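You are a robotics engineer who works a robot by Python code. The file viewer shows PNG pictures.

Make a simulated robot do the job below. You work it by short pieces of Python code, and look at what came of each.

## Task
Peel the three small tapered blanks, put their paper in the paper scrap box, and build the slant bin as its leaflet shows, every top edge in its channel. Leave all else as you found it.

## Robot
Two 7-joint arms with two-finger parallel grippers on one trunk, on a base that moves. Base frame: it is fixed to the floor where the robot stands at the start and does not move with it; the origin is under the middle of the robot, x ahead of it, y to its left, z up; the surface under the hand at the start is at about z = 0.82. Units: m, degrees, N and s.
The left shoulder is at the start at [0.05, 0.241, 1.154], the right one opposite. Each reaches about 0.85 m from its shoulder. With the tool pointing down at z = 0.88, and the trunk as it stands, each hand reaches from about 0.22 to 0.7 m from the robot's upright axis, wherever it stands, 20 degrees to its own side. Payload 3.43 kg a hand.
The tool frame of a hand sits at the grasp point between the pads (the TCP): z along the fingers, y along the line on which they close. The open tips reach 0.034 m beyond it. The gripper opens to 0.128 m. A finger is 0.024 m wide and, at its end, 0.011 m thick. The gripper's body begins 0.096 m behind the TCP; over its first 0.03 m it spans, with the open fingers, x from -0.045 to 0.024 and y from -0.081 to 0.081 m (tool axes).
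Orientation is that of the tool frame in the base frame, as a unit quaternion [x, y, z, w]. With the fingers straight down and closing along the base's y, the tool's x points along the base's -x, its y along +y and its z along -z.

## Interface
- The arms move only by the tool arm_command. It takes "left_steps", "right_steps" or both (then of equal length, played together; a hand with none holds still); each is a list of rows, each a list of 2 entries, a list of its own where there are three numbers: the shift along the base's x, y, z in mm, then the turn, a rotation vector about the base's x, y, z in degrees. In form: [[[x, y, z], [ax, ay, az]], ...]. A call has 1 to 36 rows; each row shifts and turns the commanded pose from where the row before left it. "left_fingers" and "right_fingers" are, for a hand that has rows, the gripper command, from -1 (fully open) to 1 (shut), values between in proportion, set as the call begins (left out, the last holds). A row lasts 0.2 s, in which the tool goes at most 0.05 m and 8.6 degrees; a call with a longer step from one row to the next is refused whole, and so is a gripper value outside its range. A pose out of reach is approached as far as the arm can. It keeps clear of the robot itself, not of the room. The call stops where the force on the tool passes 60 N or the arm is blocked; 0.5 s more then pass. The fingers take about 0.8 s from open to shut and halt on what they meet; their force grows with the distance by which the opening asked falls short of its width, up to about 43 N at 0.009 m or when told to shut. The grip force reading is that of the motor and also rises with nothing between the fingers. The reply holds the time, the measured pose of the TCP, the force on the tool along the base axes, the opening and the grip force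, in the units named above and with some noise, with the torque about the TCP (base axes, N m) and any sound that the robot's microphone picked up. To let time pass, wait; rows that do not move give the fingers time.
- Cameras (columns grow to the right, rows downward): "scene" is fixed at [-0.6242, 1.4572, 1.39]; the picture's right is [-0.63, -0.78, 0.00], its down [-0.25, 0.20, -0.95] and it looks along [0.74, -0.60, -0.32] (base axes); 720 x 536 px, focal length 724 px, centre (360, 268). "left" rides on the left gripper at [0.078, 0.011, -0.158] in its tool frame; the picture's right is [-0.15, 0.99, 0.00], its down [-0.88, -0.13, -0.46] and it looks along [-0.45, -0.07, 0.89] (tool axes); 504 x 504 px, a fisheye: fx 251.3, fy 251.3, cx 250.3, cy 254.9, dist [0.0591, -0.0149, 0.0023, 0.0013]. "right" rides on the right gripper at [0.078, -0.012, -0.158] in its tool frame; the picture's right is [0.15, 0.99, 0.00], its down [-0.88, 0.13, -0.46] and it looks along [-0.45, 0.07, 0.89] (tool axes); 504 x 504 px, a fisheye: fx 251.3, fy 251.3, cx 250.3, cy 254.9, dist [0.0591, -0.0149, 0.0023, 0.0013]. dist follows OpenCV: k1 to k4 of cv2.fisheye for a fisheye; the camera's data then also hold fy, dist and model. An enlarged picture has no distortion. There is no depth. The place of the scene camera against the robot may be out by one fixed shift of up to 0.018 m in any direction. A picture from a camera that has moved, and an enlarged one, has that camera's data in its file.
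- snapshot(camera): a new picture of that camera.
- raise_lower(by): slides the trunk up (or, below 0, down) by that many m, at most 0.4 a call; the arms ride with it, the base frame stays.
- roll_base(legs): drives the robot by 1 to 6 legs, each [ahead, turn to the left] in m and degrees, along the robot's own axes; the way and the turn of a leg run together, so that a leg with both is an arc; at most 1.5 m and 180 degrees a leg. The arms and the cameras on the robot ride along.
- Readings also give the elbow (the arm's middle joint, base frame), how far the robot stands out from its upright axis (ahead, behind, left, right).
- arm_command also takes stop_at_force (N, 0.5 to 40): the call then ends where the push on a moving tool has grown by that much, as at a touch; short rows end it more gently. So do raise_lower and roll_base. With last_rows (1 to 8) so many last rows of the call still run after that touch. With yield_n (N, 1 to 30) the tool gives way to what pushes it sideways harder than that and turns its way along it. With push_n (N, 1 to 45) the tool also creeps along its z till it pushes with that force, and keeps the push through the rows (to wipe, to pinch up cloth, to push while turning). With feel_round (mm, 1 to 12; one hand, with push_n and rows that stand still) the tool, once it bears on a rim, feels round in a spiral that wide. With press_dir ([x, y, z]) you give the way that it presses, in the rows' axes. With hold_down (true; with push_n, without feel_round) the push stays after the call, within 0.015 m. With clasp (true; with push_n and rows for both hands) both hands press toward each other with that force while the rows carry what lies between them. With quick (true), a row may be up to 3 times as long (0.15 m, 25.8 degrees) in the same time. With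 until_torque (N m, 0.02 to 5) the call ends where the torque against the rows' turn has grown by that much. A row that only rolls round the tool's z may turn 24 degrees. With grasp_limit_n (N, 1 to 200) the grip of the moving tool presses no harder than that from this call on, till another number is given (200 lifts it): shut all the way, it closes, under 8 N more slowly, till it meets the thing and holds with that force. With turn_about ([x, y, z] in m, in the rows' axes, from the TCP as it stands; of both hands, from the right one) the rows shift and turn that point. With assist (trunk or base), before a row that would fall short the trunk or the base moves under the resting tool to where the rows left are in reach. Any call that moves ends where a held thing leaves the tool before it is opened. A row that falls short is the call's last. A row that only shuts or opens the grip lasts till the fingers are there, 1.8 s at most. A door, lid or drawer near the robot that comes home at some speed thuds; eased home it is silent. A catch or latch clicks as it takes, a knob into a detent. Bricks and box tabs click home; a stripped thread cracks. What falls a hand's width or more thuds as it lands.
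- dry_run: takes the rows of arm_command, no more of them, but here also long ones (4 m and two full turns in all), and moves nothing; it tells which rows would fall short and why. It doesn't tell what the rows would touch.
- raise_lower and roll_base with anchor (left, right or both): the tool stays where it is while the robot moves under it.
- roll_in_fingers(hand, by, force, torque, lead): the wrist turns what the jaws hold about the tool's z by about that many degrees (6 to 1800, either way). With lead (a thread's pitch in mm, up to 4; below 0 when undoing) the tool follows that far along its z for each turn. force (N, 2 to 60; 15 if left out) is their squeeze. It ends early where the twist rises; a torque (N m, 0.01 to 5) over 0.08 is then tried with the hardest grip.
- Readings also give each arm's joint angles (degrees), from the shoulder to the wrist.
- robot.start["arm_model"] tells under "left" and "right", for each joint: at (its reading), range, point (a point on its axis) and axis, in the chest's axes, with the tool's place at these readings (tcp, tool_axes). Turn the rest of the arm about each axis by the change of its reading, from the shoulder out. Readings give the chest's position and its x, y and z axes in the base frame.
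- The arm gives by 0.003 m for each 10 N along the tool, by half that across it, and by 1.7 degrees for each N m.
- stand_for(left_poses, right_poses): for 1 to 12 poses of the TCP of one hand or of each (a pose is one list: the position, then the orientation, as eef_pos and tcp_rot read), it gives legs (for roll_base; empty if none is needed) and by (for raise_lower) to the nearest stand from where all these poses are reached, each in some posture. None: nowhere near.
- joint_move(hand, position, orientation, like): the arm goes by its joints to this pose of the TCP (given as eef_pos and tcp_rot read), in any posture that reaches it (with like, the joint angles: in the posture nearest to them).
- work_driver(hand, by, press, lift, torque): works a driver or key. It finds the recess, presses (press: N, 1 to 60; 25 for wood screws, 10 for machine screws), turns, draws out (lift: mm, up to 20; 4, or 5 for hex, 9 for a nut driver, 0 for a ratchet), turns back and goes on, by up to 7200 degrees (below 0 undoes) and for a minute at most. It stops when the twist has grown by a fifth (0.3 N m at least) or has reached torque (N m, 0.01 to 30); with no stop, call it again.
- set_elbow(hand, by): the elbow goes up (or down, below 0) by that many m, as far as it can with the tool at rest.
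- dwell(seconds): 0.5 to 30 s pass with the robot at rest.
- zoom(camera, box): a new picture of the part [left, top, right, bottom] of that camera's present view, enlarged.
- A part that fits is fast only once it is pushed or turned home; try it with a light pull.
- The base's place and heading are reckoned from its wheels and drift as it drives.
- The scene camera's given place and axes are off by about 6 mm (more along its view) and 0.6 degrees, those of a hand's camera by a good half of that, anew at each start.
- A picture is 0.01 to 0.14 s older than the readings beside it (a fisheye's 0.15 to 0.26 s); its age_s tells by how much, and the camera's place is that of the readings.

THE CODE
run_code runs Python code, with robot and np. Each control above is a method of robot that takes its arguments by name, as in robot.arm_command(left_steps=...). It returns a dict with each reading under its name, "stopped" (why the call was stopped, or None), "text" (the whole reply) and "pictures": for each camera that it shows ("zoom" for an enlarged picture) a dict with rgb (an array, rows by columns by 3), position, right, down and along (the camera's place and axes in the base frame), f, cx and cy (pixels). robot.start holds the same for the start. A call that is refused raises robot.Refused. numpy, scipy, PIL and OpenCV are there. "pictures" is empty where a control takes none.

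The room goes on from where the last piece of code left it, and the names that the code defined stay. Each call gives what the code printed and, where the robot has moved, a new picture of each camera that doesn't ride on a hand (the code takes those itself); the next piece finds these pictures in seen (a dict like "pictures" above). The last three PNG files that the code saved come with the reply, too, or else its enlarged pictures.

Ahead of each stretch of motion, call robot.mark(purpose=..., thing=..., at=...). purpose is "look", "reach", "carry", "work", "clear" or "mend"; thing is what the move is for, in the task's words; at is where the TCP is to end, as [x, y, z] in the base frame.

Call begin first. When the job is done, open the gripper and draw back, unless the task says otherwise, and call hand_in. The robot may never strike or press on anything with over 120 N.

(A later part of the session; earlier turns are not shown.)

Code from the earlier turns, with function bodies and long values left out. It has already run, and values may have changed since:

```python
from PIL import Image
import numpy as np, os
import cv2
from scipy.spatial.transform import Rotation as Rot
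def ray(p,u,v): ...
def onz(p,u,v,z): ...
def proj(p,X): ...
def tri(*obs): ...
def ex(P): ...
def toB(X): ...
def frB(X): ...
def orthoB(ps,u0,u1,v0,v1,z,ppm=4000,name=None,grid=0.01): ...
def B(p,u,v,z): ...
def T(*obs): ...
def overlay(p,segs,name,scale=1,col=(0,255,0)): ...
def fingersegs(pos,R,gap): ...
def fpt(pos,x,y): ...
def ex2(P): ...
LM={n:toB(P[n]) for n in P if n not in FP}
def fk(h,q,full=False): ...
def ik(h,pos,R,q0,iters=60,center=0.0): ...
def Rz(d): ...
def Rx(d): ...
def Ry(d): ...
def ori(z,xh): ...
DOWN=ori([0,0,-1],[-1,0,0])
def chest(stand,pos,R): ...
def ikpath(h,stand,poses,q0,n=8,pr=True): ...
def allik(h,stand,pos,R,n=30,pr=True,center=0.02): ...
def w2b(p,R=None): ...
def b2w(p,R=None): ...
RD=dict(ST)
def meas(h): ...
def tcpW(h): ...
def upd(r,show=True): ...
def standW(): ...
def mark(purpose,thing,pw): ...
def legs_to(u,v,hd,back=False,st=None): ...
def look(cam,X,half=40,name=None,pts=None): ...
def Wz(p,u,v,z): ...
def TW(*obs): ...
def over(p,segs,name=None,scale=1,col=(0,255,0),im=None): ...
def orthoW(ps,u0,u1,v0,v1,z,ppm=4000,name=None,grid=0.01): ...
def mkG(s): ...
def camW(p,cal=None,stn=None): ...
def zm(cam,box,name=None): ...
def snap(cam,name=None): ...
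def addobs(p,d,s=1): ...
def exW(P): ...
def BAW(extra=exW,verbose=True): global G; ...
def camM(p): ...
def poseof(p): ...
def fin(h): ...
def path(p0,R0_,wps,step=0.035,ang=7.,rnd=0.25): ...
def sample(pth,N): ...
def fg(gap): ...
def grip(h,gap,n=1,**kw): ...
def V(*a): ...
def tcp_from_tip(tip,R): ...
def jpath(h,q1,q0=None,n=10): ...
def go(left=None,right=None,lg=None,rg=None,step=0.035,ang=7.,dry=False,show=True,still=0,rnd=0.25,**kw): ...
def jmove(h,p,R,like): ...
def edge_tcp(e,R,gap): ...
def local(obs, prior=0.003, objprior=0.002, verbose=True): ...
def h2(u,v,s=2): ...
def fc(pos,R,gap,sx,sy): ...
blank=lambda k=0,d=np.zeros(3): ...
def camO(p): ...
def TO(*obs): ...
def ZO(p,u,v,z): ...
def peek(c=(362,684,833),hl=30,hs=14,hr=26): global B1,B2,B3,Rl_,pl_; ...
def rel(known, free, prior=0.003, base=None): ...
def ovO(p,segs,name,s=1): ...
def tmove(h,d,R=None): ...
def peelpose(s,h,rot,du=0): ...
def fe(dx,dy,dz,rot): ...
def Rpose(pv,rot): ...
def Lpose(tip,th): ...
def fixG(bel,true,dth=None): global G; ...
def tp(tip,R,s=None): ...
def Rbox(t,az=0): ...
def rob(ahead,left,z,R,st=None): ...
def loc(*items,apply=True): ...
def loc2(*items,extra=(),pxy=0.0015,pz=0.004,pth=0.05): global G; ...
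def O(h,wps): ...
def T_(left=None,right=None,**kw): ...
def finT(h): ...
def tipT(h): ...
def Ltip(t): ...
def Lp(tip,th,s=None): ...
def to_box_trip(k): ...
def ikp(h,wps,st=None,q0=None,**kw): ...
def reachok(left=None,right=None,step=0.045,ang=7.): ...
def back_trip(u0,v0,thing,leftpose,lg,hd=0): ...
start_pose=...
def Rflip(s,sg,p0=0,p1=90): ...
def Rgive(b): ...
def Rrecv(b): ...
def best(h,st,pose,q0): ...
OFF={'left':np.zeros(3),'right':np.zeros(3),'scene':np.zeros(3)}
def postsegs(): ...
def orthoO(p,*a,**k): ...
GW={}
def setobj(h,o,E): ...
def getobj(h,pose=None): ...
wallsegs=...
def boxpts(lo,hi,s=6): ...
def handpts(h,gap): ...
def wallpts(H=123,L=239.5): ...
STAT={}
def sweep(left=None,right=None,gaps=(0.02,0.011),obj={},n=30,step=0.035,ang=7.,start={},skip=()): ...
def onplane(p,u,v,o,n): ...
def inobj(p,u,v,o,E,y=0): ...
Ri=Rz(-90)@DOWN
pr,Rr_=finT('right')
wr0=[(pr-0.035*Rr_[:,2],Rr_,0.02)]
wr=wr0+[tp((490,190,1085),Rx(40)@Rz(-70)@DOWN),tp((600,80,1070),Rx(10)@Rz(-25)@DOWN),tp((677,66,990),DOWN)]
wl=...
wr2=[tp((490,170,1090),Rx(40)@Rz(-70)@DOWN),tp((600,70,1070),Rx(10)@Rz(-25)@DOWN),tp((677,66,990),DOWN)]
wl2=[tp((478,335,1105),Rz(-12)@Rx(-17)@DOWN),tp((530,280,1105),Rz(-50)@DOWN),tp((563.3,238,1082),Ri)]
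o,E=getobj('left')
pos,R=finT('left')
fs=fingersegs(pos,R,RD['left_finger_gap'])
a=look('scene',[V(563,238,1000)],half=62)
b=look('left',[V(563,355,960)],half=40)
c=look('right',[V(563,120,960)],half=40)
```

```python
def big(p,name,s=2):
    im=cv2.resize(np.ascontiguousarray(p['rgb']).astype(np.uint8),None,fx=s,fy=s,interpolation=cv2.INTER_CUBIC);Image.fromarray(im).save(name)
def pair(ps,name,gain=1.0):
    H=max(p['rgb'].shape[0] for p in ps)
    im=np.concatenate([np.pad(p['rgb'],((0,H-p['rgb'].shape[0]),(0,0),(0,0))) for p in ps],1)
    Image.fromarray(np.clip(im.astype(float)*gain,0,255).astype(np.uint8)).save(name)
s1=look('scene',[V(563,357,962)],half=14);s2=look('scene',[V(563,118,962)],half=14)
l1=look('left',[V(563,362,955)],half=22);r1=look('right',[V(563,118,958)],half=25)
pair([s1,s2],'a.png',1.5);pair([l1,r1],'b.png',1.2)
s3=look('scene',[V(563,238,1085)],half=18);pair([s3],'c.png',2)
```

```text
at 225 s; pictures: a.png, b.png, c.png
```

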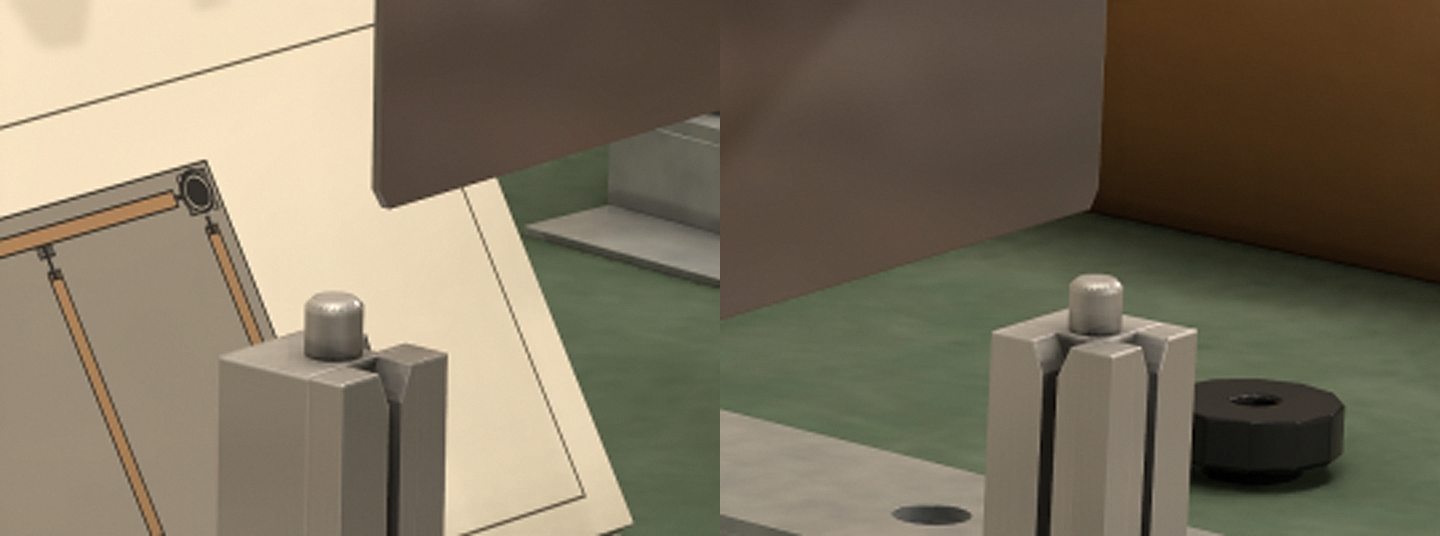

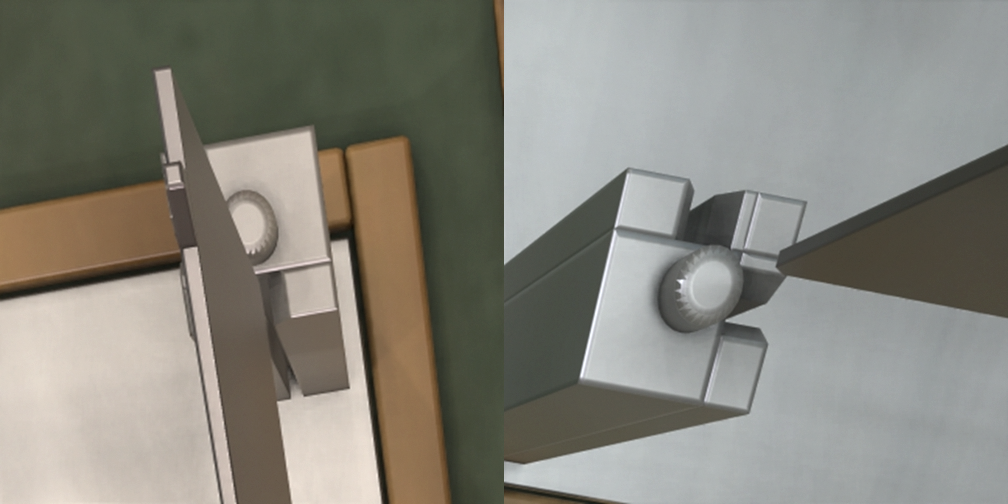

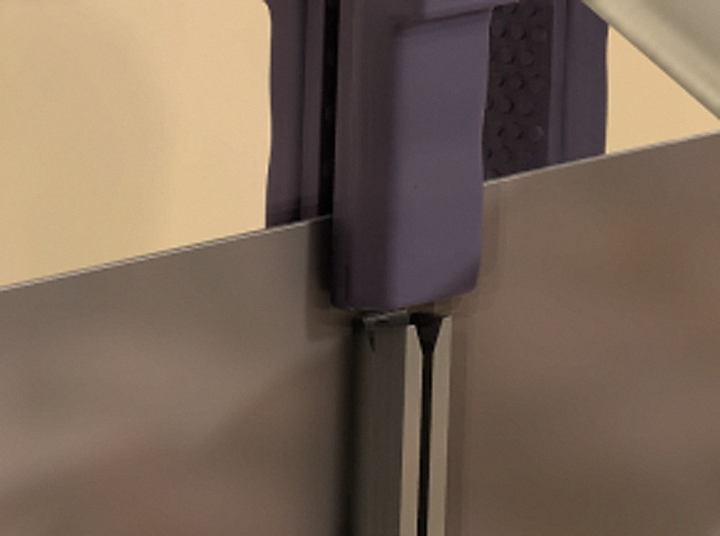

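```python
def shifted(p,known):
    # shift the camera so that known points fit (across the line of sight)
    q=camO(p);A=[];B=[]
    for X,u,v in known:
        X=LM[X] if isinstance(X,str) else np.array(X);o_,d=ray(q,u,v);P=np.eye(3)-np.outer(d,d);A.append(P);B.append(P@(X-o_))
    A=np.concatenate(A+[0.15*np.eye(3)]);B=np.concatenate(B+[np.zeros(3)]);t=np.linalg.lstsq(A,B,rcond=None)[0]
    print(p['cam'],'shift',(t*1000).round(2),'res',(np.linalg.norm((A@t-B)[:-3].reshape(-1,3),axis=1)*1000).round(2))
    q['position']=q['position']+t;return q
def tr(*obs):
    X,e=tri(*obs);return (X*1000).round(2),np.round(np.array(e)*1000,2)
q1=shifted(s1,[('BLo',220,358),('BLs',343,388),('BLi',447,352)])
q2=shifted(s2,[('BRw',273,331),('BRi',389,355),('BRs',477,329)])
ql=shifted(l1,[('BLo',314,126),('BLw',337,309)])
qr=shifted(r1,[('BRs',124,168),('BRi',303,202),('BRw',245,413),('BRo',77,381)])
print('right corner -u face',tr((q2,379,190),(qr,277,252)))
print('left corner +u face',tr((q1,373,187),(ql,262,283)))
print('top left',onz(ql,163,69,1.093)*1000)
print(o*1000)
```

```text
scene shift [0.14 0.09 0.43] res [0.26 0.16 0.39]
scene shift [-0.53 -0.18 -0.09] res [0.32 0.37 0.05]
left shift [-0.46 -4.99 -0.12] res [0.15 0.26]
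right shift [ 0.09 -1.46  0.36] res [0.09 0.08 0.06 0.24]
right corner -u face (array([561.68, 115.47, 974.6 ]), array([0.04, 0.04]))
left corner +u face (array([564.67, 353.74, 973.95]), array([0.26, 0.26]))
top left [ 564.0994  354.3712 1093.    ]
[ 564.1706  241.6171 1093.1144]
at 225 s; pictures: none, as the robot has not moved
```

```python
OFF['left']=OFF['left']+V(-0.5,-5.0,1.5);OFF['right']=OFF['right']+V(0.1,-1.5,0.4)
GW['left']=(np.array([-0.0009,0,0.0208]),GW['left'][1])
o,E=getobj('left');print(o*1000)
def wmove(h,d,rv=(0,0,0),s=None):
    p,Rc=start_pose(h);w=(p+V(*d),Rot.from_rotvec(rv,degrees=True).as_matrix()@Rc)
    return w if s is None else w+(s,)
go(left=[wmove('left',(0,3.0,-11),(0,0,0.36))],step=0.008,still=2)
o,E=getobj('left');print(o*1000,E)
s1=look('scene',[V(563,357,962)],half=14);s2=look('scene',[V(563,118,962)],half=14)
l1=look('left',[V(563,362,955)],half=22);r1=look('right',[V(563,118,958)],half=25)
pair([s1,s2],'a.png',1.5);pair([l1,r1],'b.png',1.2)
```

```text
[ 563.6647  234.7169 1095.3139]
t 225.4 stopped: None
  * left_mean force [0.01, 0.17, -4.66]
  * right_mean force [0.43, 0.31, -0.27]
  * left joints allow a turn about the tool's z of [150.0, -200.0]
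  left W [ 563.9881  241.4358 1105.2   ] z [ 0.002 -0.006 -1.   ] F [ 0.0594  0.2941 -4.6   ] gap 0.0011 gf 43.1 q [110.9, -9.1, -96.3, 58.0, 112.5, -92.8, -19.5] elb [0.45 0.52 1.31]
  right W [ 678.8175   68.0528 1023.8   ] z [-0.    -0.002 -1.   ] F [-0.6882 -0.8811 -0.5   ] gap 0.0258 gf 0.1 q [89.4, 31.0, -78.8, 59.7, -96.1, 99.2, -155.9] elb [ 0.4  -0.04  1.21]
   left fin [ 563.3  242.4 1104.4] err [ 0.8  2.1 -1.4] [ 0.02 -0.06 -0.45]
[ 563.6022  237.1929 1084.3085] [[ 0.0016 -1.     -0.001 ]
 [ 1.      0.0016 -0.0004]
 [ 0.0004 -0.001   1.    ]]
at 225 s; pictures: scene, a.png, b.png
```

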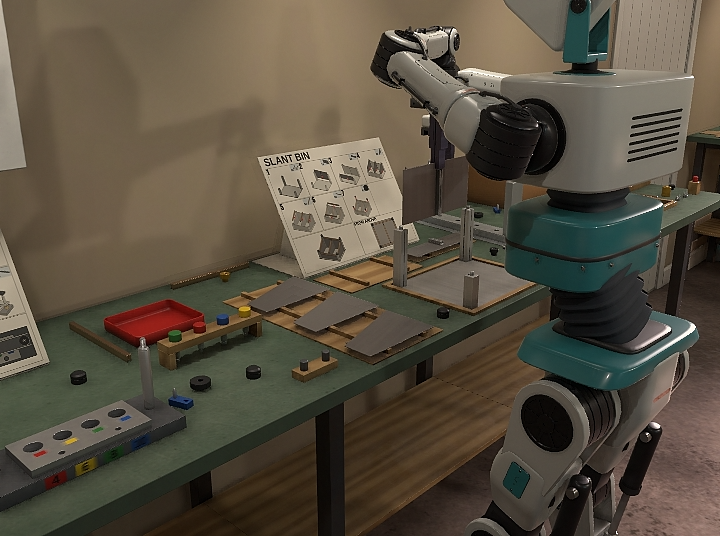

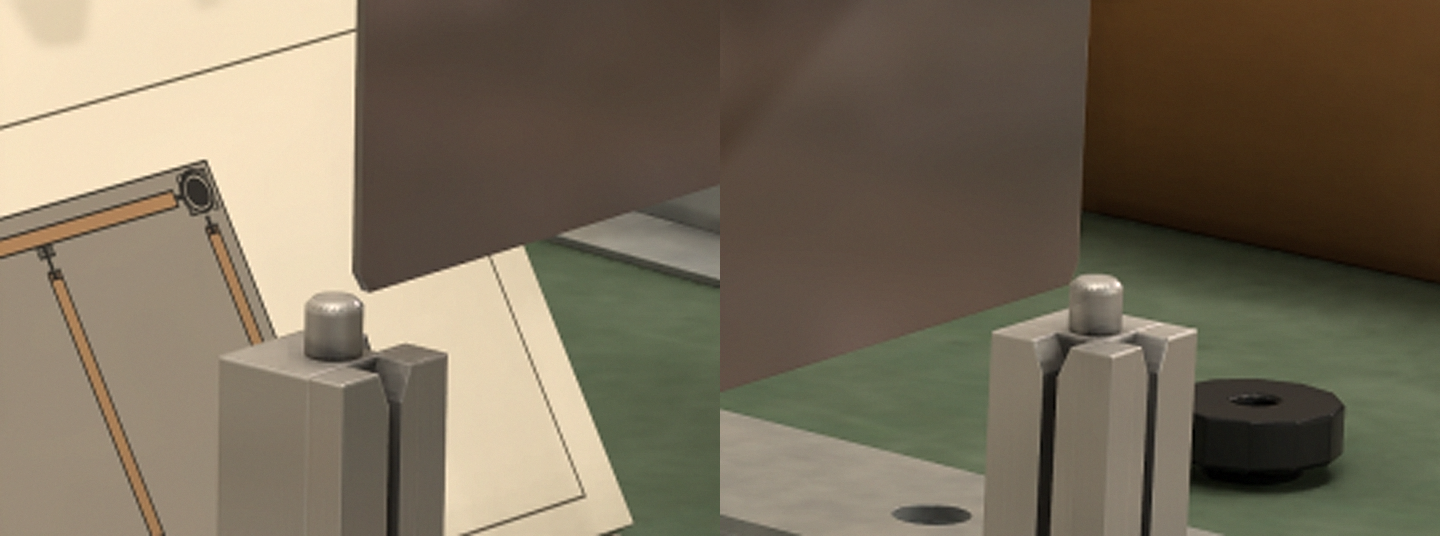

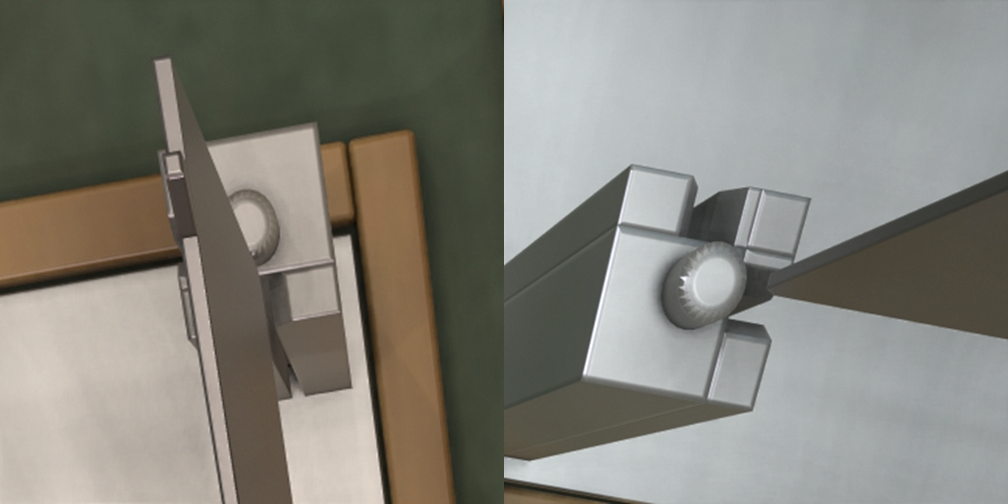

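```python
q1=shifted(s1,[('BLo',220,358),('BLs',343,388),('BLi',447,352)])
q2=shifted(s2,[('BRw',273,331),('BRi',389,355),('BRs',477,329)])
ql=shifted(l1,[('BLo',317,122),('BLw',340,312)])
qr=shifted(r1,[('BRs',128,164),('BRi',307,198),('BRw',249,409),('BRo',81,377)])
print('right corner -u face',tr((q2,359,264),(qr,268,277)))
print('left corner +u face',tr((q1,353,270),(ql,261,275)))
print('top left',onz(ql,162,59,1.0843)*1000)
```

```text
scene shift [0.14 0.09 0.43] res [0.26 0.16 0.39]
scene shift [-0.53 -0.18 -0.09] res [0.32 0.37 0.05]
left shift [-0.1  -0.09  0.19] res [0.12 0.12]
right shift [ 0.46 -0.42  0.37] res [0.11 0.08 0.06 0.22]
right corner -u face (array([562.63, 118.19, 963.56]), array([0.04, 0.04]))
left corner +u face (array([564.66, 356.56, 962.82]), array([0.42, 0.42]))
top left [ 563.7599  356.6456 1084.3   ]
at 225 s; pictures: none, as the robot has not moved
```

```python
r=go(left=[wmove('left',(-0.2,0.2,-70))],step=0.012,stop_at_force=8)
o,E=getobj('left');print(o*1000,E)
a=look('scene',[V(563,238,930)],half=55,name='a.png')
l1=look('left',[V(563,362,955)],half=28);r1=look('right',[V(563,118,958)],half=25);pair([l1,r1],'b.png',1.2)
print(RD['left_contact_force'],RD.get('left_contact_torque'),[k for k in RD if 'left' in k])
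```

```text
t 228.6 stopped: None
  * left joints allow a turn about the tool's z of [150.0, -190.0]
  left W [ 564.5386  242.1407 1034.7   ] z [-0.    -0.003 -1.   ] F [ 0.1574  0.2742 -4.6   ] gap 0.0011 gf 42.6 q [105.4, -8.2, -101.3, 62.9, 109.7, -85.2, -17.3] elb [0.46 0.53 1.29]
  right W [ 678.7779   67.8568 1023.5   ] z [-0.    -0.002 -1.   ] F [ 0.3337  0.1366 -0.2   ] gap 0.0258 gf 0.1 q [89.4, 31.0, -78.8, 59.7, -96.1, 99.2, -155.9] elb [ 0.4  -0.04  1.21]
   left fin [ 563.3  241.7 1034.6] err [ 1.   1.3 -1.2] [-0.07  0.   -0.39]
[ 563.6276  236.5534 1014.5484] [[ 0.0005 -1.      0.0001]
 [ 1.      0.0005  0.0013]
 [-0.0013  0.0001  1.    ]]
[0.1, 0.3, -4.6] None ['left_eef_pos', 'left_tcp_rot', 'left_contact_force', 'left_wrist_torque', 'left_finger_gap', 'left_gripper_force', 'left_joint angles', 'left_elbow', 'trunk travel left (down, up)', 'left_mean force', "left joints allow a turn about the tool's z of"]
at 229 s; pictures: scene, a.png, b.png
```

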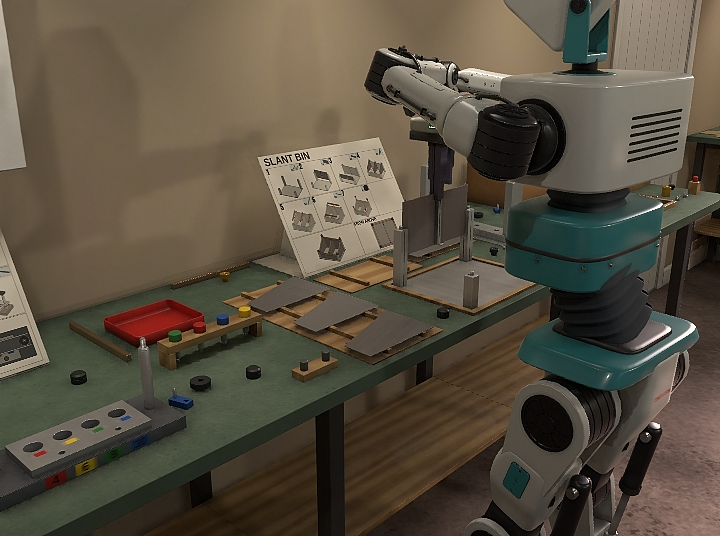

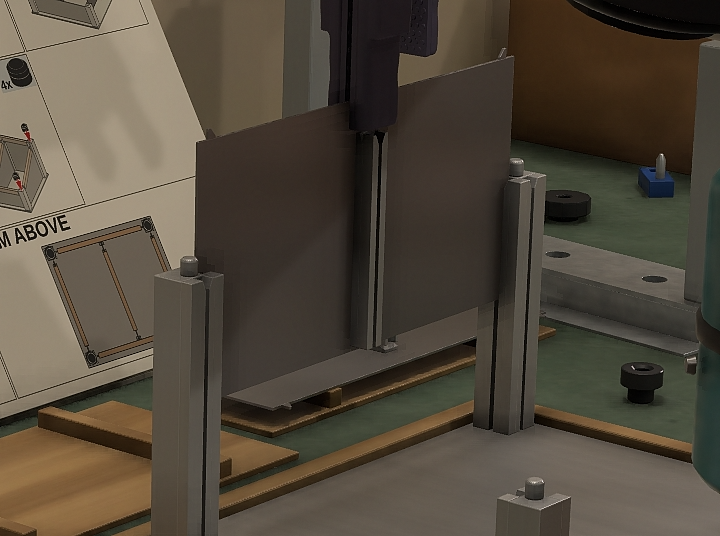

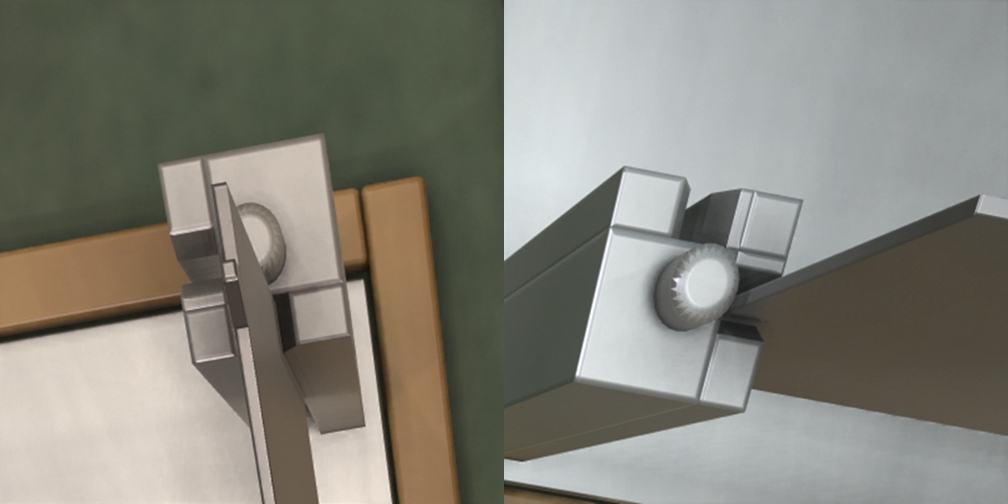

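```python
r=go(left=[wmove('left',(0,0.3,-62)),wmove('left',(0,0.3,-74),s=0.003)],step=0.012,stop_at_force=12,rnd=0)
o,E=getobj('left');print(o*1000,E)
a=look('scene',[V(563,238,890)],half=50)
ovO(a,wallsegs(V(563.3,237.6,945.3),np.array([[0,-1,0],[1,0,0],[0,0,1.]])),'a.png')
b=look('scene',[V(563,200,822)],half=25,name='b.png')
print(r['text'])
```

```text
t 232.2 stopped: None
  * left joints allow a turn about the tool's z of [150.0, -190.0]
  left W [563.2019 240.5744 966.3   ] z [ 0.003  0.003 -1.   ] F [-0.0656 -3.3535  5.8   ] gap 0.0011 gf 43.0 q [98.5, -8.8, -105.4, 63.9, 105.0, -79.0, -16.0] elb [0.46 0.52 1.26]
  right W [ 678.2274   67.1519 1023.    ] z [-0.    -0.002 -1.   ] F [-0.2377 -1.1762  0.1   ] gap 0.0258 gf 0.0 q [89.2, 31.1, -78.9, 59.8, -96.1, 98.9, -155.9] elb [ 0.4  -0.04  1.21]
   left fin [563.2 240.9 966.9] err [0.9 0.2 5.1] [ 0.19 -0.12 -0.33]
[563.5722 235.8377 946.7673] [[-0.0005 -1.     -0.0021]
 [ 1.     -0.0005 -0.0033]
 [ 0.0033 -0.0021  1.    ]]
clock: 232.2
left_eef_pos: [0.5156, 0.3708, 0.9663]
left_tcp_rot: [0.632, 0.775, 0.002, 0.0]
left_contact_force: [0.6, -3.3, 5.8]
left_wrist_torque: [0.03, 0.04, 0.06]
left_finger_gap: 0.0011
left_gripper_force: 43.0
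left_joint angles: [98.5, -8.8, -105.4, 63.9, 105.0, -79.0, -16.0]
left_elbow: [0.362, 0.6238, 1.2551]
right_eef_pos: [0.6627, 0.2236, 1.023]
right_tcp_rot: [-0.1, 0.995, -0.001, 0.0]
right_contact_force: [0.0, -1.2, 0.1]
right_wrist_torque: [0.03, -0.01, 0.0]
right_finger_gap: 0.0258
right_gripper_force: 0.0
right_joint angles: [89.2, 31.1, -78.9, 59.8, -96.1, 98.9, -155.9]
right_elbow: [0.4127, 0.0665, 1.2149]
left joints allow a turn about the tool's z of: [150.0, -190.0]
trunk travel left (down, up): [-0.383, 0.018]
robot x, y, heading: [0.0373, 0.4043, 7.5]
stands out: [0.642, 0.28, 0.299, 0.45]
chest position: [0.0372, 0.4059, 1.214]
chest axes: [[0.9914, 0.1312, 0.0005], [-0.1312, 0.9914, 0.0003], [-0.0004, -0.0003, 1.0]]
at 232 s; pictures: scene, a.png, b.png
```

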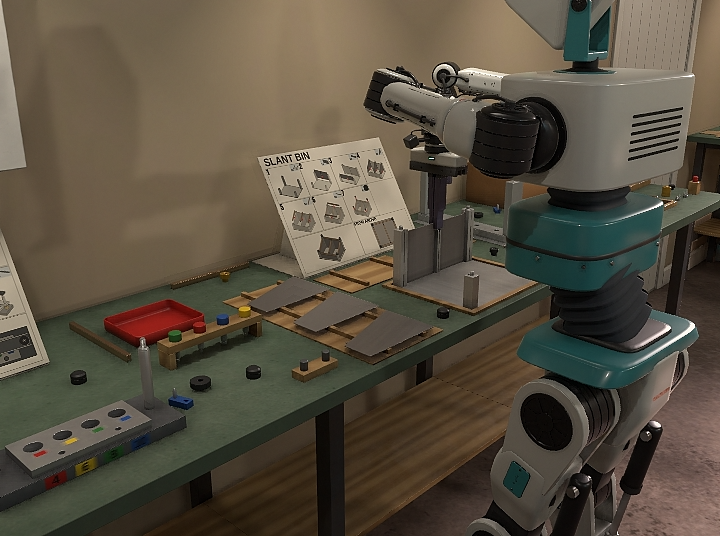

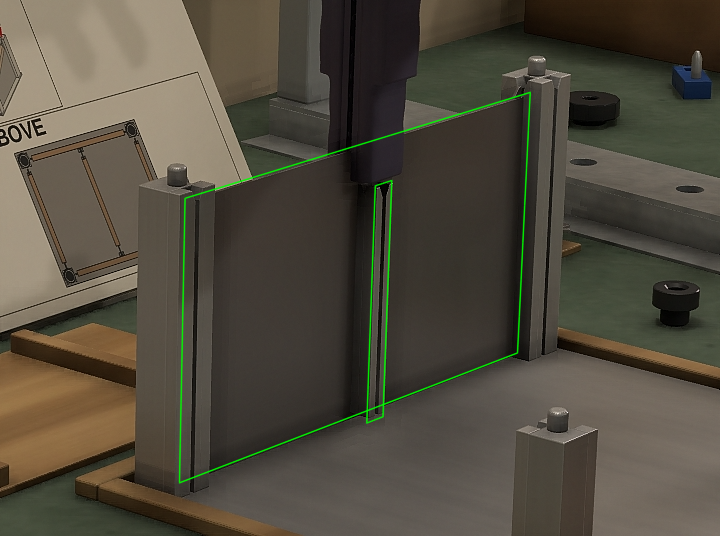

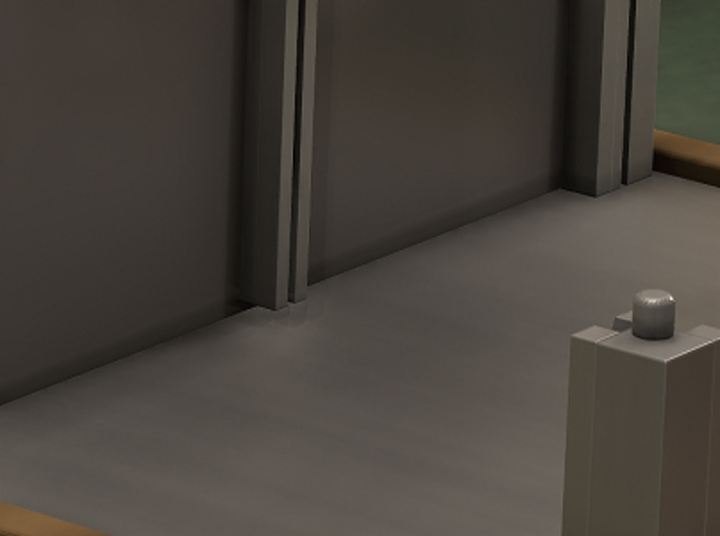

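```python
pR=snap('right')
orthoO(pR,0.62,0.73,-0.07,0.22,0.8319,ppm=4000,name='a.png',grid=0.02)
orthoO(pR,0.64,0.73,0.04,0.11,0.8412,ppm=7000,name='b.png',grid=0.01)
STAT['back']=boxpts((552,117,822),(565,358,946),6)
```

```text
at 232 s; pictures: a.png, b.png
```

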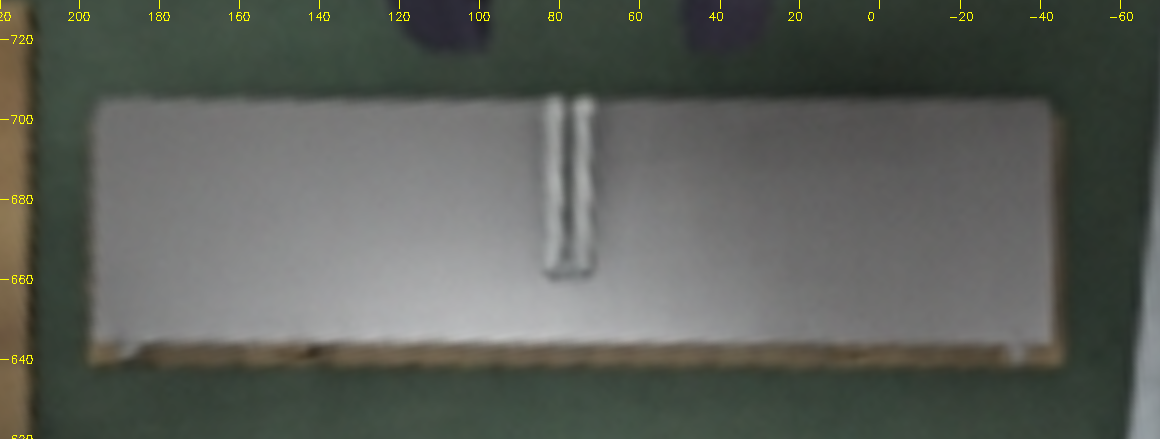

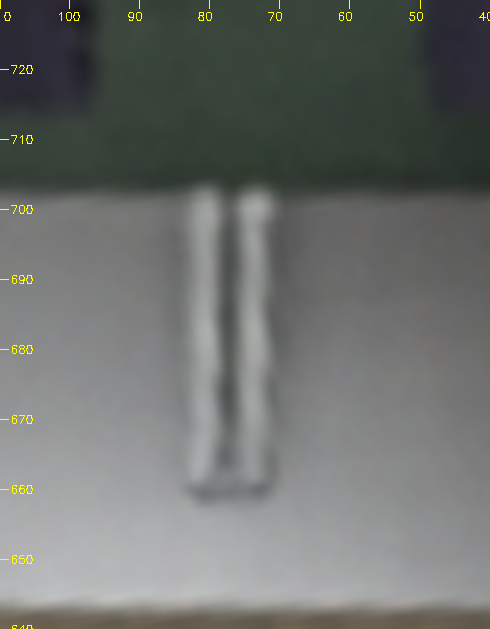

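```python
Rr2=Rx(-35)@Rz(180)@DOWN
pl,Rl=finT('left')
wl=[(pl+V(0,0,50),Rl,0.025),tp((530,300,1080),Rx(-10)@Rz(-120)@DOWN),tp((470,395,1135),Rr2)]
wr=[tp((682,76,900),DOWN),tp((682,76.8,851),DOWN,0.02)]
ikp('left',wl);ikp('right',wr)
sweep(wl,wr,gaps=(0.022,0.03))
```

```text
left [ 103.   -9. -102.   62.  108.  -84.  -17.] err 0.000 elbow [0.46 0.52 1.28] wrist [0.56 0.24 1.25]
left [110.  13. -92.  89. 112. -84. -40.] err 0.000 elbow [0.46 0.64 1.32] wrist [0.53 0.35 1.35]
left [ 100.   51.  -73.  120.  117.  -74. -103.] err 0.000 elbow [0.39 0.82 1.26] wrist [0.47 0.55 1.36]
right [  86.   30.  -90.   59.  -92.   86. -155.] err 0.000 elbow [ 0.4  -0.03  1.19] wrist [0.68 0.08 1.17]
right [  82.   28.  -94.   56.  -92.   80. -156.] err 0.000 elbow [ 0.4  -0.02  1.17] wrist [0.68 0.08 1.12]
{('left', 'back'): (1, 1), ('left', 'right'): (44, 2), ('right', 'table'): (32, 29), ('right', 'leaflet'): (65, 29), ('right', 'BR'): (66, 29)}
at 232 s; pictures: none, as the robot has not moved
```

```python
mark('clear','back wall',wl[-1][0])
go(left=[wmove('left',(0,0,4.5))],lg=0.022,still=2,show=False)
mark('reach','front wall',tp((682,76.8,833),DOWN)[0])
T_(left=wl,right=wr,rg=0.028,still=2)
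pR=snap('right')
a=look('scene',[V(682,77,850)],half=24)
b=look('right',[V(682,77,838)],half=55)
pos,R=finT('right');g=RD['right_finger_gap']
rib=[np.array([V(660,76.8-5.75,841.2),V(704,76.8-5.75,841.2),V(704,76.8+5.75,841.2),V(660,76.8+5.75,841.2),V(660,76.8-5.75,841.2)]),
     np.array([V(644,-43,831.9),V(705,-43,831.9),V(705,196.5,831.9),V(644,196.5,831.9),V(644,-43,831.9)])]
ovO(a,rib+fingersegs(pos,R,g)+postsegs(),'a.png');ovO(b,rib+fingersegs(pos,R,g),'b.png')
orthoO(pR,0.62,0.73,-0.07,0.22,0.8319,ppm=4000,name='c.png',grid=0.02)
print(tipT('right')*1000)
```

```text
t 236.8 stopped: None
  * left_mean force [-0.03, -0.08, -0.35]
  * right_mean force [-0.22, 0.21, -0.1]
  * left joints allow a turn about the tool's z of [70.0, -310.0]
  * right joints allow a turn about the tool's z of [330.0, -10.0]
  left W [ 469.8986  420.0132 1161.6   ] z [ 0.003 -0.572 -0.82 ] F [-0.196   0.0396  0.3   ] gap 0.0215 gf 0.0 q [101.2, 52.1, -73.0, 120.1, 117.9, -74.4, -103.8] elb [0.38 0.82 1.25]
  right W [684.4897  79.9652 883.4   ] z [-0.    -0.002 -1.   ] F [ 0.9406 -0.3941  0.2   ] gap 0.028 gf 0.1 q [77.3, 27.9, -82.3, 55.6, -100.3, 85.2, -156.6] elb [ 0.41 -0.02  1.15]
   left fin [ 470.7  419.4 1159.4] err [ 1.   0.6 -2.8] [ 0.1  -0.3  -0.17]
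   right fin [683.3  78.9 882.5] err [ 0.6 -0.1  0.3] [-0.09  0.1   0.01]
[682.5515  76.6457 851.3135]
at 237 s; pictures: scene, a.png, b.png, c.png
```

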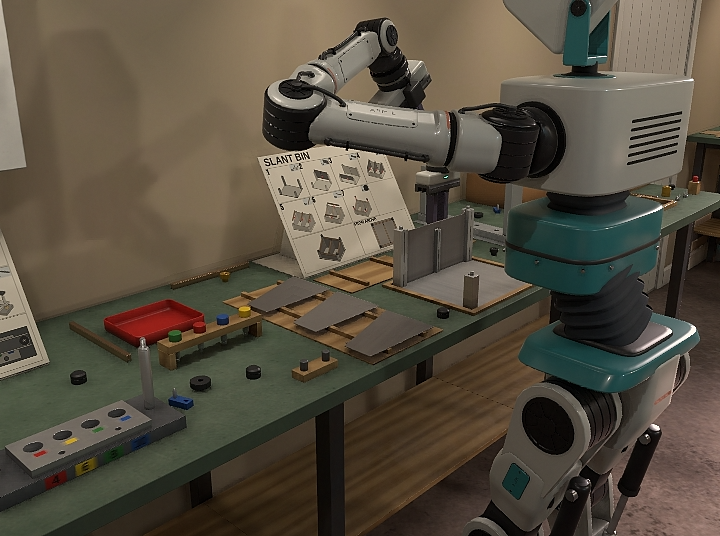

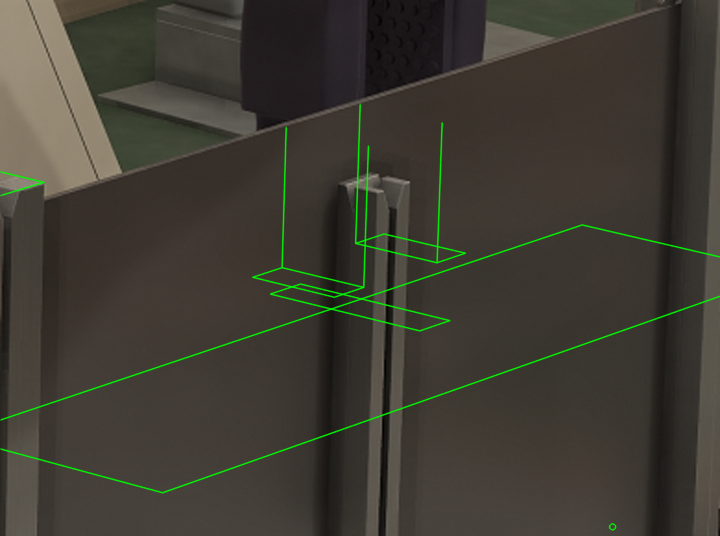

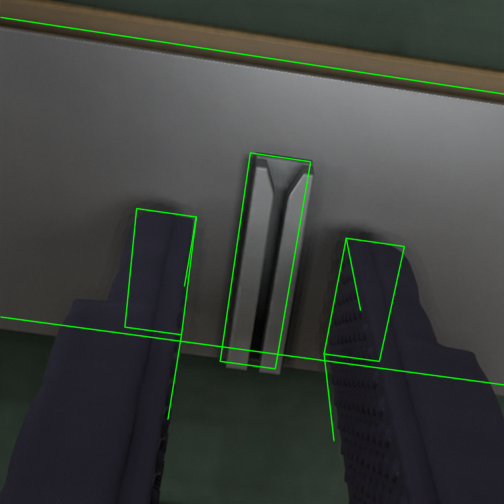

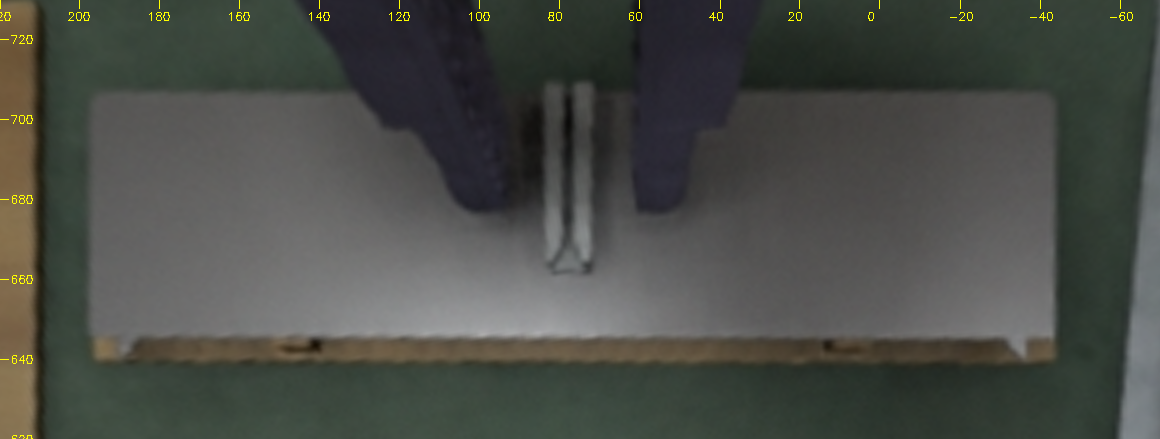

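```python
r=go(right=[wmove('right',(0.8,0.5,-17.5))],step=0.008,stop_at_force=4,rg=0.024,still=1)
print(tipT('right')*1000)
b=look('right',[V(682,77,838)],half=45,name='b.png')
orthoO(snap('right'),0.62,0.73,-0.07,0.22,0.8319,ppm=4000,name='c.png',grid=0.02)
```

```text
t 238.5 stopped: stopped in row 5 (right hand): the force on the tool changed by as much as was asked; the commanded pose now lies on the row's line, as far along as the tool got
  * right joints allow a turn about the tool's z of [330.0, -10.0]
  * stopped in row 5 (right hand) the force on the tool changed by as much as was asked; the commanded pose now lies on the row's line, as far along as the tool got
  left W [ 470.1729  419.8557 1161.5   ] z [ 0.002 -0.57  -0.822] F [ 0.6861 -0.1387  0.5   ] gap 0.0215 gf 0.1 q [101.3, 52.0, -73.0, 120.0, 117.9, -74.4, -103.7] elb [0.38 0.82 1.25]
  right W [684.6284  80.6514 869.4   ] z [-0.    -0.002 -1.   ] F [-0.1564  0.2357  0.2   ] gap 0.0241 gf 0.2 q [76.1, 27.2, -82.7, 54.2, -100.7, 83.6, -157.1] elb [ 0.4  -0.02  1.14]
   right fin [683.1  79.6 865.2] err [-0.4  0.1  0.5] [-0.1   0.03  0.02]
[682.3984  77.3013 833.9974]
at 238 s; pictures: scene, b.png, c.png
```

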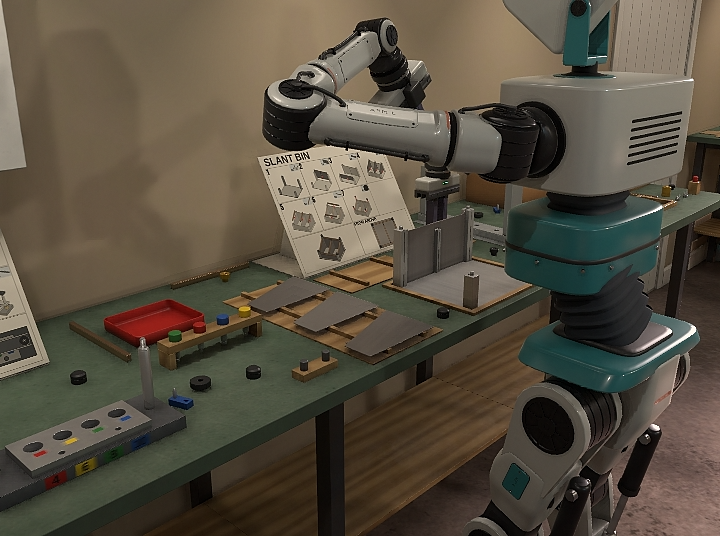

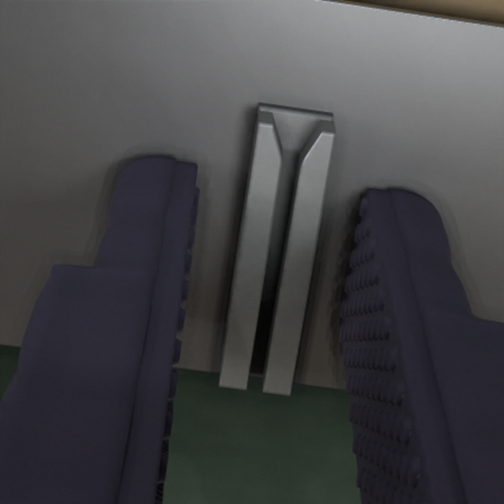

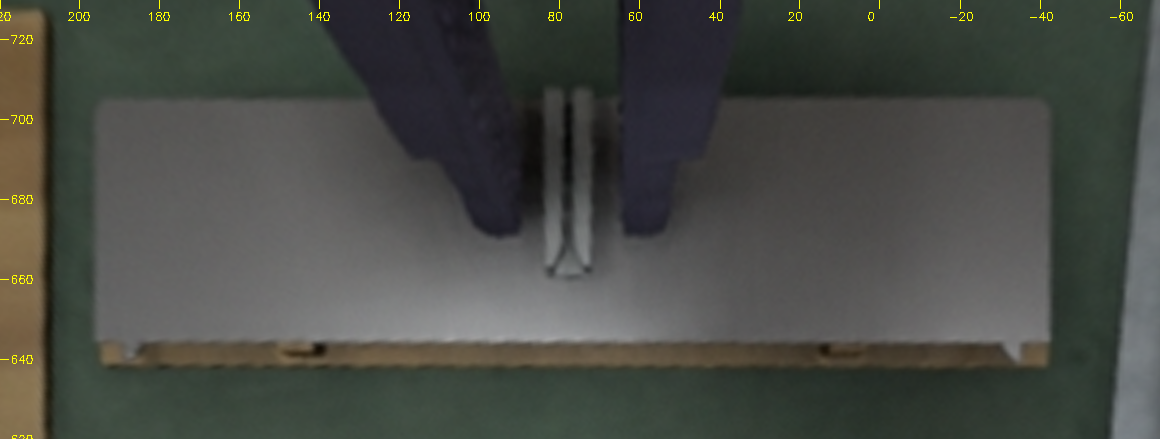

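```python
for i in range(3):
    p=snap('right');print(p.get('age_s'),(poseof(p)[0]*1000).round(1))
orthoO(p,0.62,0.73,-0.07,0.22,0.8319,ppm=4000,name='c.png',grid=0.02)
print(r['text'])
```

```text
0.19 [683.1  79.6 865.2]
0.19 [683.1  79.6 865.2]
0.19 [683.1  79.6 865.2]
clock: 238.5
left_eef_pos: [0.3889, 0.5281, 1.1615]
left_tcp_rot: [0.95, 0.094, 0.031, 0.297]
left_contact_force: [0.7, 0.0, 0.5]
left_wrist_torque: [0.0, 0.04, 0.02]
left_finger_gap: 0.0215
left_gripper_force: 0.1
left_joint angles: [101.3, 52.0, -73.0, 120.0, 117.9, -74.4, -103.7]
left_elbow: [0.2246, 0.9074, 1.254]
right_eef_pos: [0.6663, 0.2381, 0.8694]
right_tcp_rot: [-0.1, 0.995, -0.001, 0.0]
right_contact_force: [-0.2, 0.2, 0.2]
right_wrist_torque: [0.01, 0.02, 0.02]
right_finger_gap: 0.0241
right_gripper_force: 0.2
right_joint angles: [76.1, 27.2, -82.7, 54.2, -100.7, 83.6, -157.1]
right_elbow: [0.4091, 0.0864, 1.1409]
right joints allow a turn about the tool's z of: [330.0, -10.0]
trunk travel left (down, up): [-0.379, 0.022]
robot x, y, heading: [0.0373, 0.4043, 7.5]
stands out: [0.647, 0.28, 0.539, 0.429]
chest position: [0.0374, 0.4054, 1.2084]
chest axes: [[0.9913, 0.1313, 0.0001], [-0.1313, 0.9913, 0.0], [-0.0001, 0.0, 1.0]]
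stopped in row 5 (right hand): the force on the tool changed by as much as was asked; the commanded pose now lies on the row's line, as far along as the tool got
at 238 s; pictures: c.png
```

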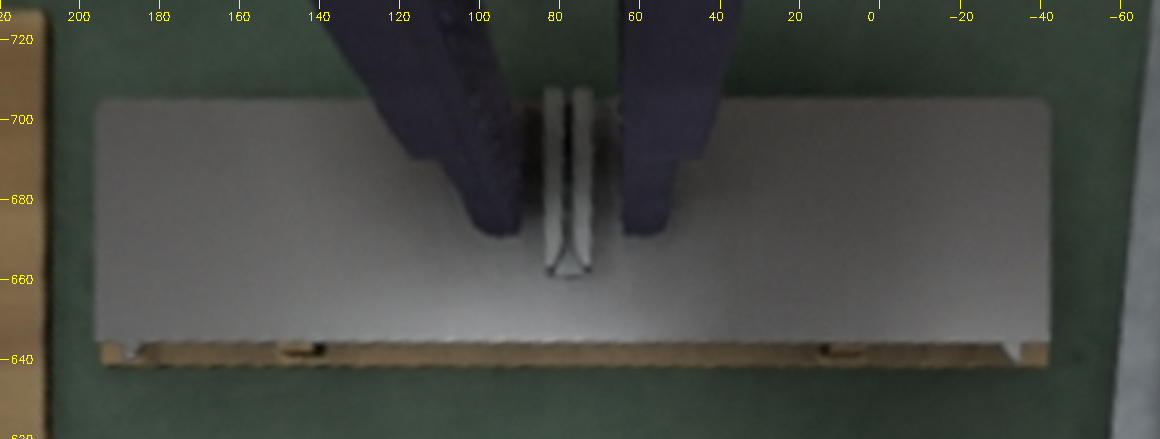

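```python
go(right=[wmove('right',(0,0,-0.7))],rg=0,still=4)
GW['right']=(np.array([0.0383,0.0,0.0365]),np.array([[0,0,1.],[-1,0,0],[0,-1,0]]))
Rg=Rx(55)@Rz(-90)@DOWN
wr=[tp((682,77,850),DOWN,0.012),tp((680,90,1000),DOWN),tp((580,200,1035),Rx(15)@Rz(-50)@DOWN),tp((460,310,1045),Rg)]
o,E=getobj('right',wr[-1]);print(o*1000,E)
wl=[tp(o*1000+E[:,2]*70+np.array([5,15,0]),Rr2,0.001),tp(o*1000+E[:,2]*25,Rr2)]
ikp('right',wr);ikp('left',wl)
sweep(wl,wr,obj={'right':wallpts(61)})
```

```text
t 240.1 stopped: None
  * left_mean force [0.28, 0.07, 0.09]
  * right_mean force [0.08, -0.03, 2.35]
  * right joints allow a turn about the tool's z of [330.0, -10.0]
  left W [ 469.9966  419.9934 1161.5   ] z [ 0.002 -0.57  -0.822] F [0.5505 0.7049 1.3   ] gap 0.0215 gf 0.1 q [101.3, 52.0, -73.0, 120.0, 117.9, -74.4, -103.7] elb [0.38 0.82 1.25]
  right W [684.6294  81.1613 869.5   ] z [ 0.  0. -1.] F [0.4525 0.7247 2.4   ] gap 0.0104 gf 42.7 q [76.1, 27.1, -82.6, 54.2, -100.6, 83.6, -157.2] elb [ 0.4  -0.02  1.14]
   right fin [683.2  80.  865.3] err [0.  0.4 0.9] [ 0.07 -0.04  0.02]
[ 460.      334.0159 1074.9396] [[-1.      0.     -0.    ]
 [-0.     -0.8192  0.5736]
 [-0.      0.5736  0.8192]]
right [  83.   29.  -95.   56.  -91.   80. -156.] err 0.000 elbow [ 0.4  -0.03  1.17] wrist [0.68 0.08 1.12]
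right [  97.   29.  -90.   59.  -86.   95. -153.] err 0.000 elbow [ 0.4  -0.03  1.24] wrist [0.68 0.09 1.27]
right [ 98.  40. -86.  92. -74.  88. -81.] err 0.000 elbow [ 0.37 -0.08  1.24] wrist [0.58 0.13 1.3 ]
right [ 80.  62. -81. 123. -57.  49. -46.] err 0.000 elbow [ 0.28 -0.15  1.18] wrist [0.46 0.09 1.2 ]
left [ 101.   51.  -73.  121.  117.  -73. -102.] err 0.000 elbow [0.39 0.82 1.26] wrist [0.47 0.54 1.35]
left [ 99.  44. -78. 123. 109. -67. -96.] err 0.000 elbow [0.41 0.79 1.25] wrist [0.46 0.5  1.32]
{('right', 'BR'): (49, 0), ('right', 'leaflet'): (58, 0), ('right', 'back'): (69, 0), ('right', 'table'): (15, 0), ('right_obj', 'BR'): (48, 16), ('right_obj', 'leaflet'): (46, 0), ('right_obj', 'damper'): (68, 1), ('right_obj', 'back'): (65, 16), ('right_obj', 'table'): (12, 0), ('left', 'right_obj'): (27, 29), ('left', 'right'): (51, 29)}
at 240 s; pictures: scene
```

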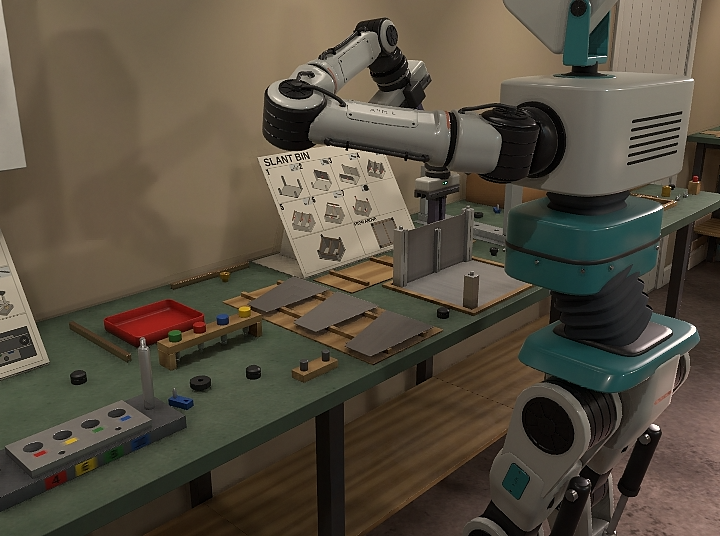

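```python
mark('carry','front wall',wr[-1][0])
OFF['left']=V(0.8,0,-0.8)
T_(left=wl,right=wr,still=2,ang=6.5)
o,E=getobj('right');pos,R=finT('left');fs=fingersegs(pos,R,RD['left_finger_gap'])
b=look('left',[o,pos+0.034*R[:,2]],half=55);c=look('right',[o,pos+0.034*R[:,2]],half=50);a=look('right',[o],half=170)
ovO(a,wallsegs(o,E,61)+fs,'a.png');pair([b,c],'b.png',1.4)
print('wall in left tool',(R.T@(o-pos)*1000).round(1),(R.T@E).round(3))
```

```text
t 245.5 stopped: None
  * left_mean force [-0.31, -0.03, -0.11]
  * right_mean force [-0.08, -0.15, -2.2]
  * left joints allow a turn about the tool's z of [80.0, -310.0]
  * right joints allow a turn about the tool's z of [270.0, -130.0]
  left W [ 458.2234  368.3012 1123.1   ] z [ 0.002 -0.57  -0.822] F [-0.5099  0.001  -1.1   ] gap 0.0215 gf 0.1 q [97.5, 44.4, -77.3, 123.3, 107.7, -67.2, -95.5] elb [0.41 0.79 1.25]
  right W [ 462.3539  286.7672 1064.4   ] z [ 0.001  0.817 -0.577] F [-0.7456 -0.1554 -2.1   ] gap 0.0104 gf 43.2 q [61.7, 57.7, -59.7, 122.4, -66.7, 57.7, -40.6] elb [ 0.28 -0.14  1.14]
   left fin [ 459.9  369.  1120.4] err [ 0.7  1.2 -3.7] [ 0.18 -0.2  -0.23]
   right fin [ 463.4  287.9 1064.5] err [2.7 3.5 2.8] [-0.23 -0.15 -0.06]
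wall in left tool [ 2.   1.8 52.5] [[-1.     0.003 -0.001]
 [ 0.003  1.    -0.007]
 [ 0.001 -0.007 -1.   ]]
at 246 s; pictures: scene, a.png, b.png
```

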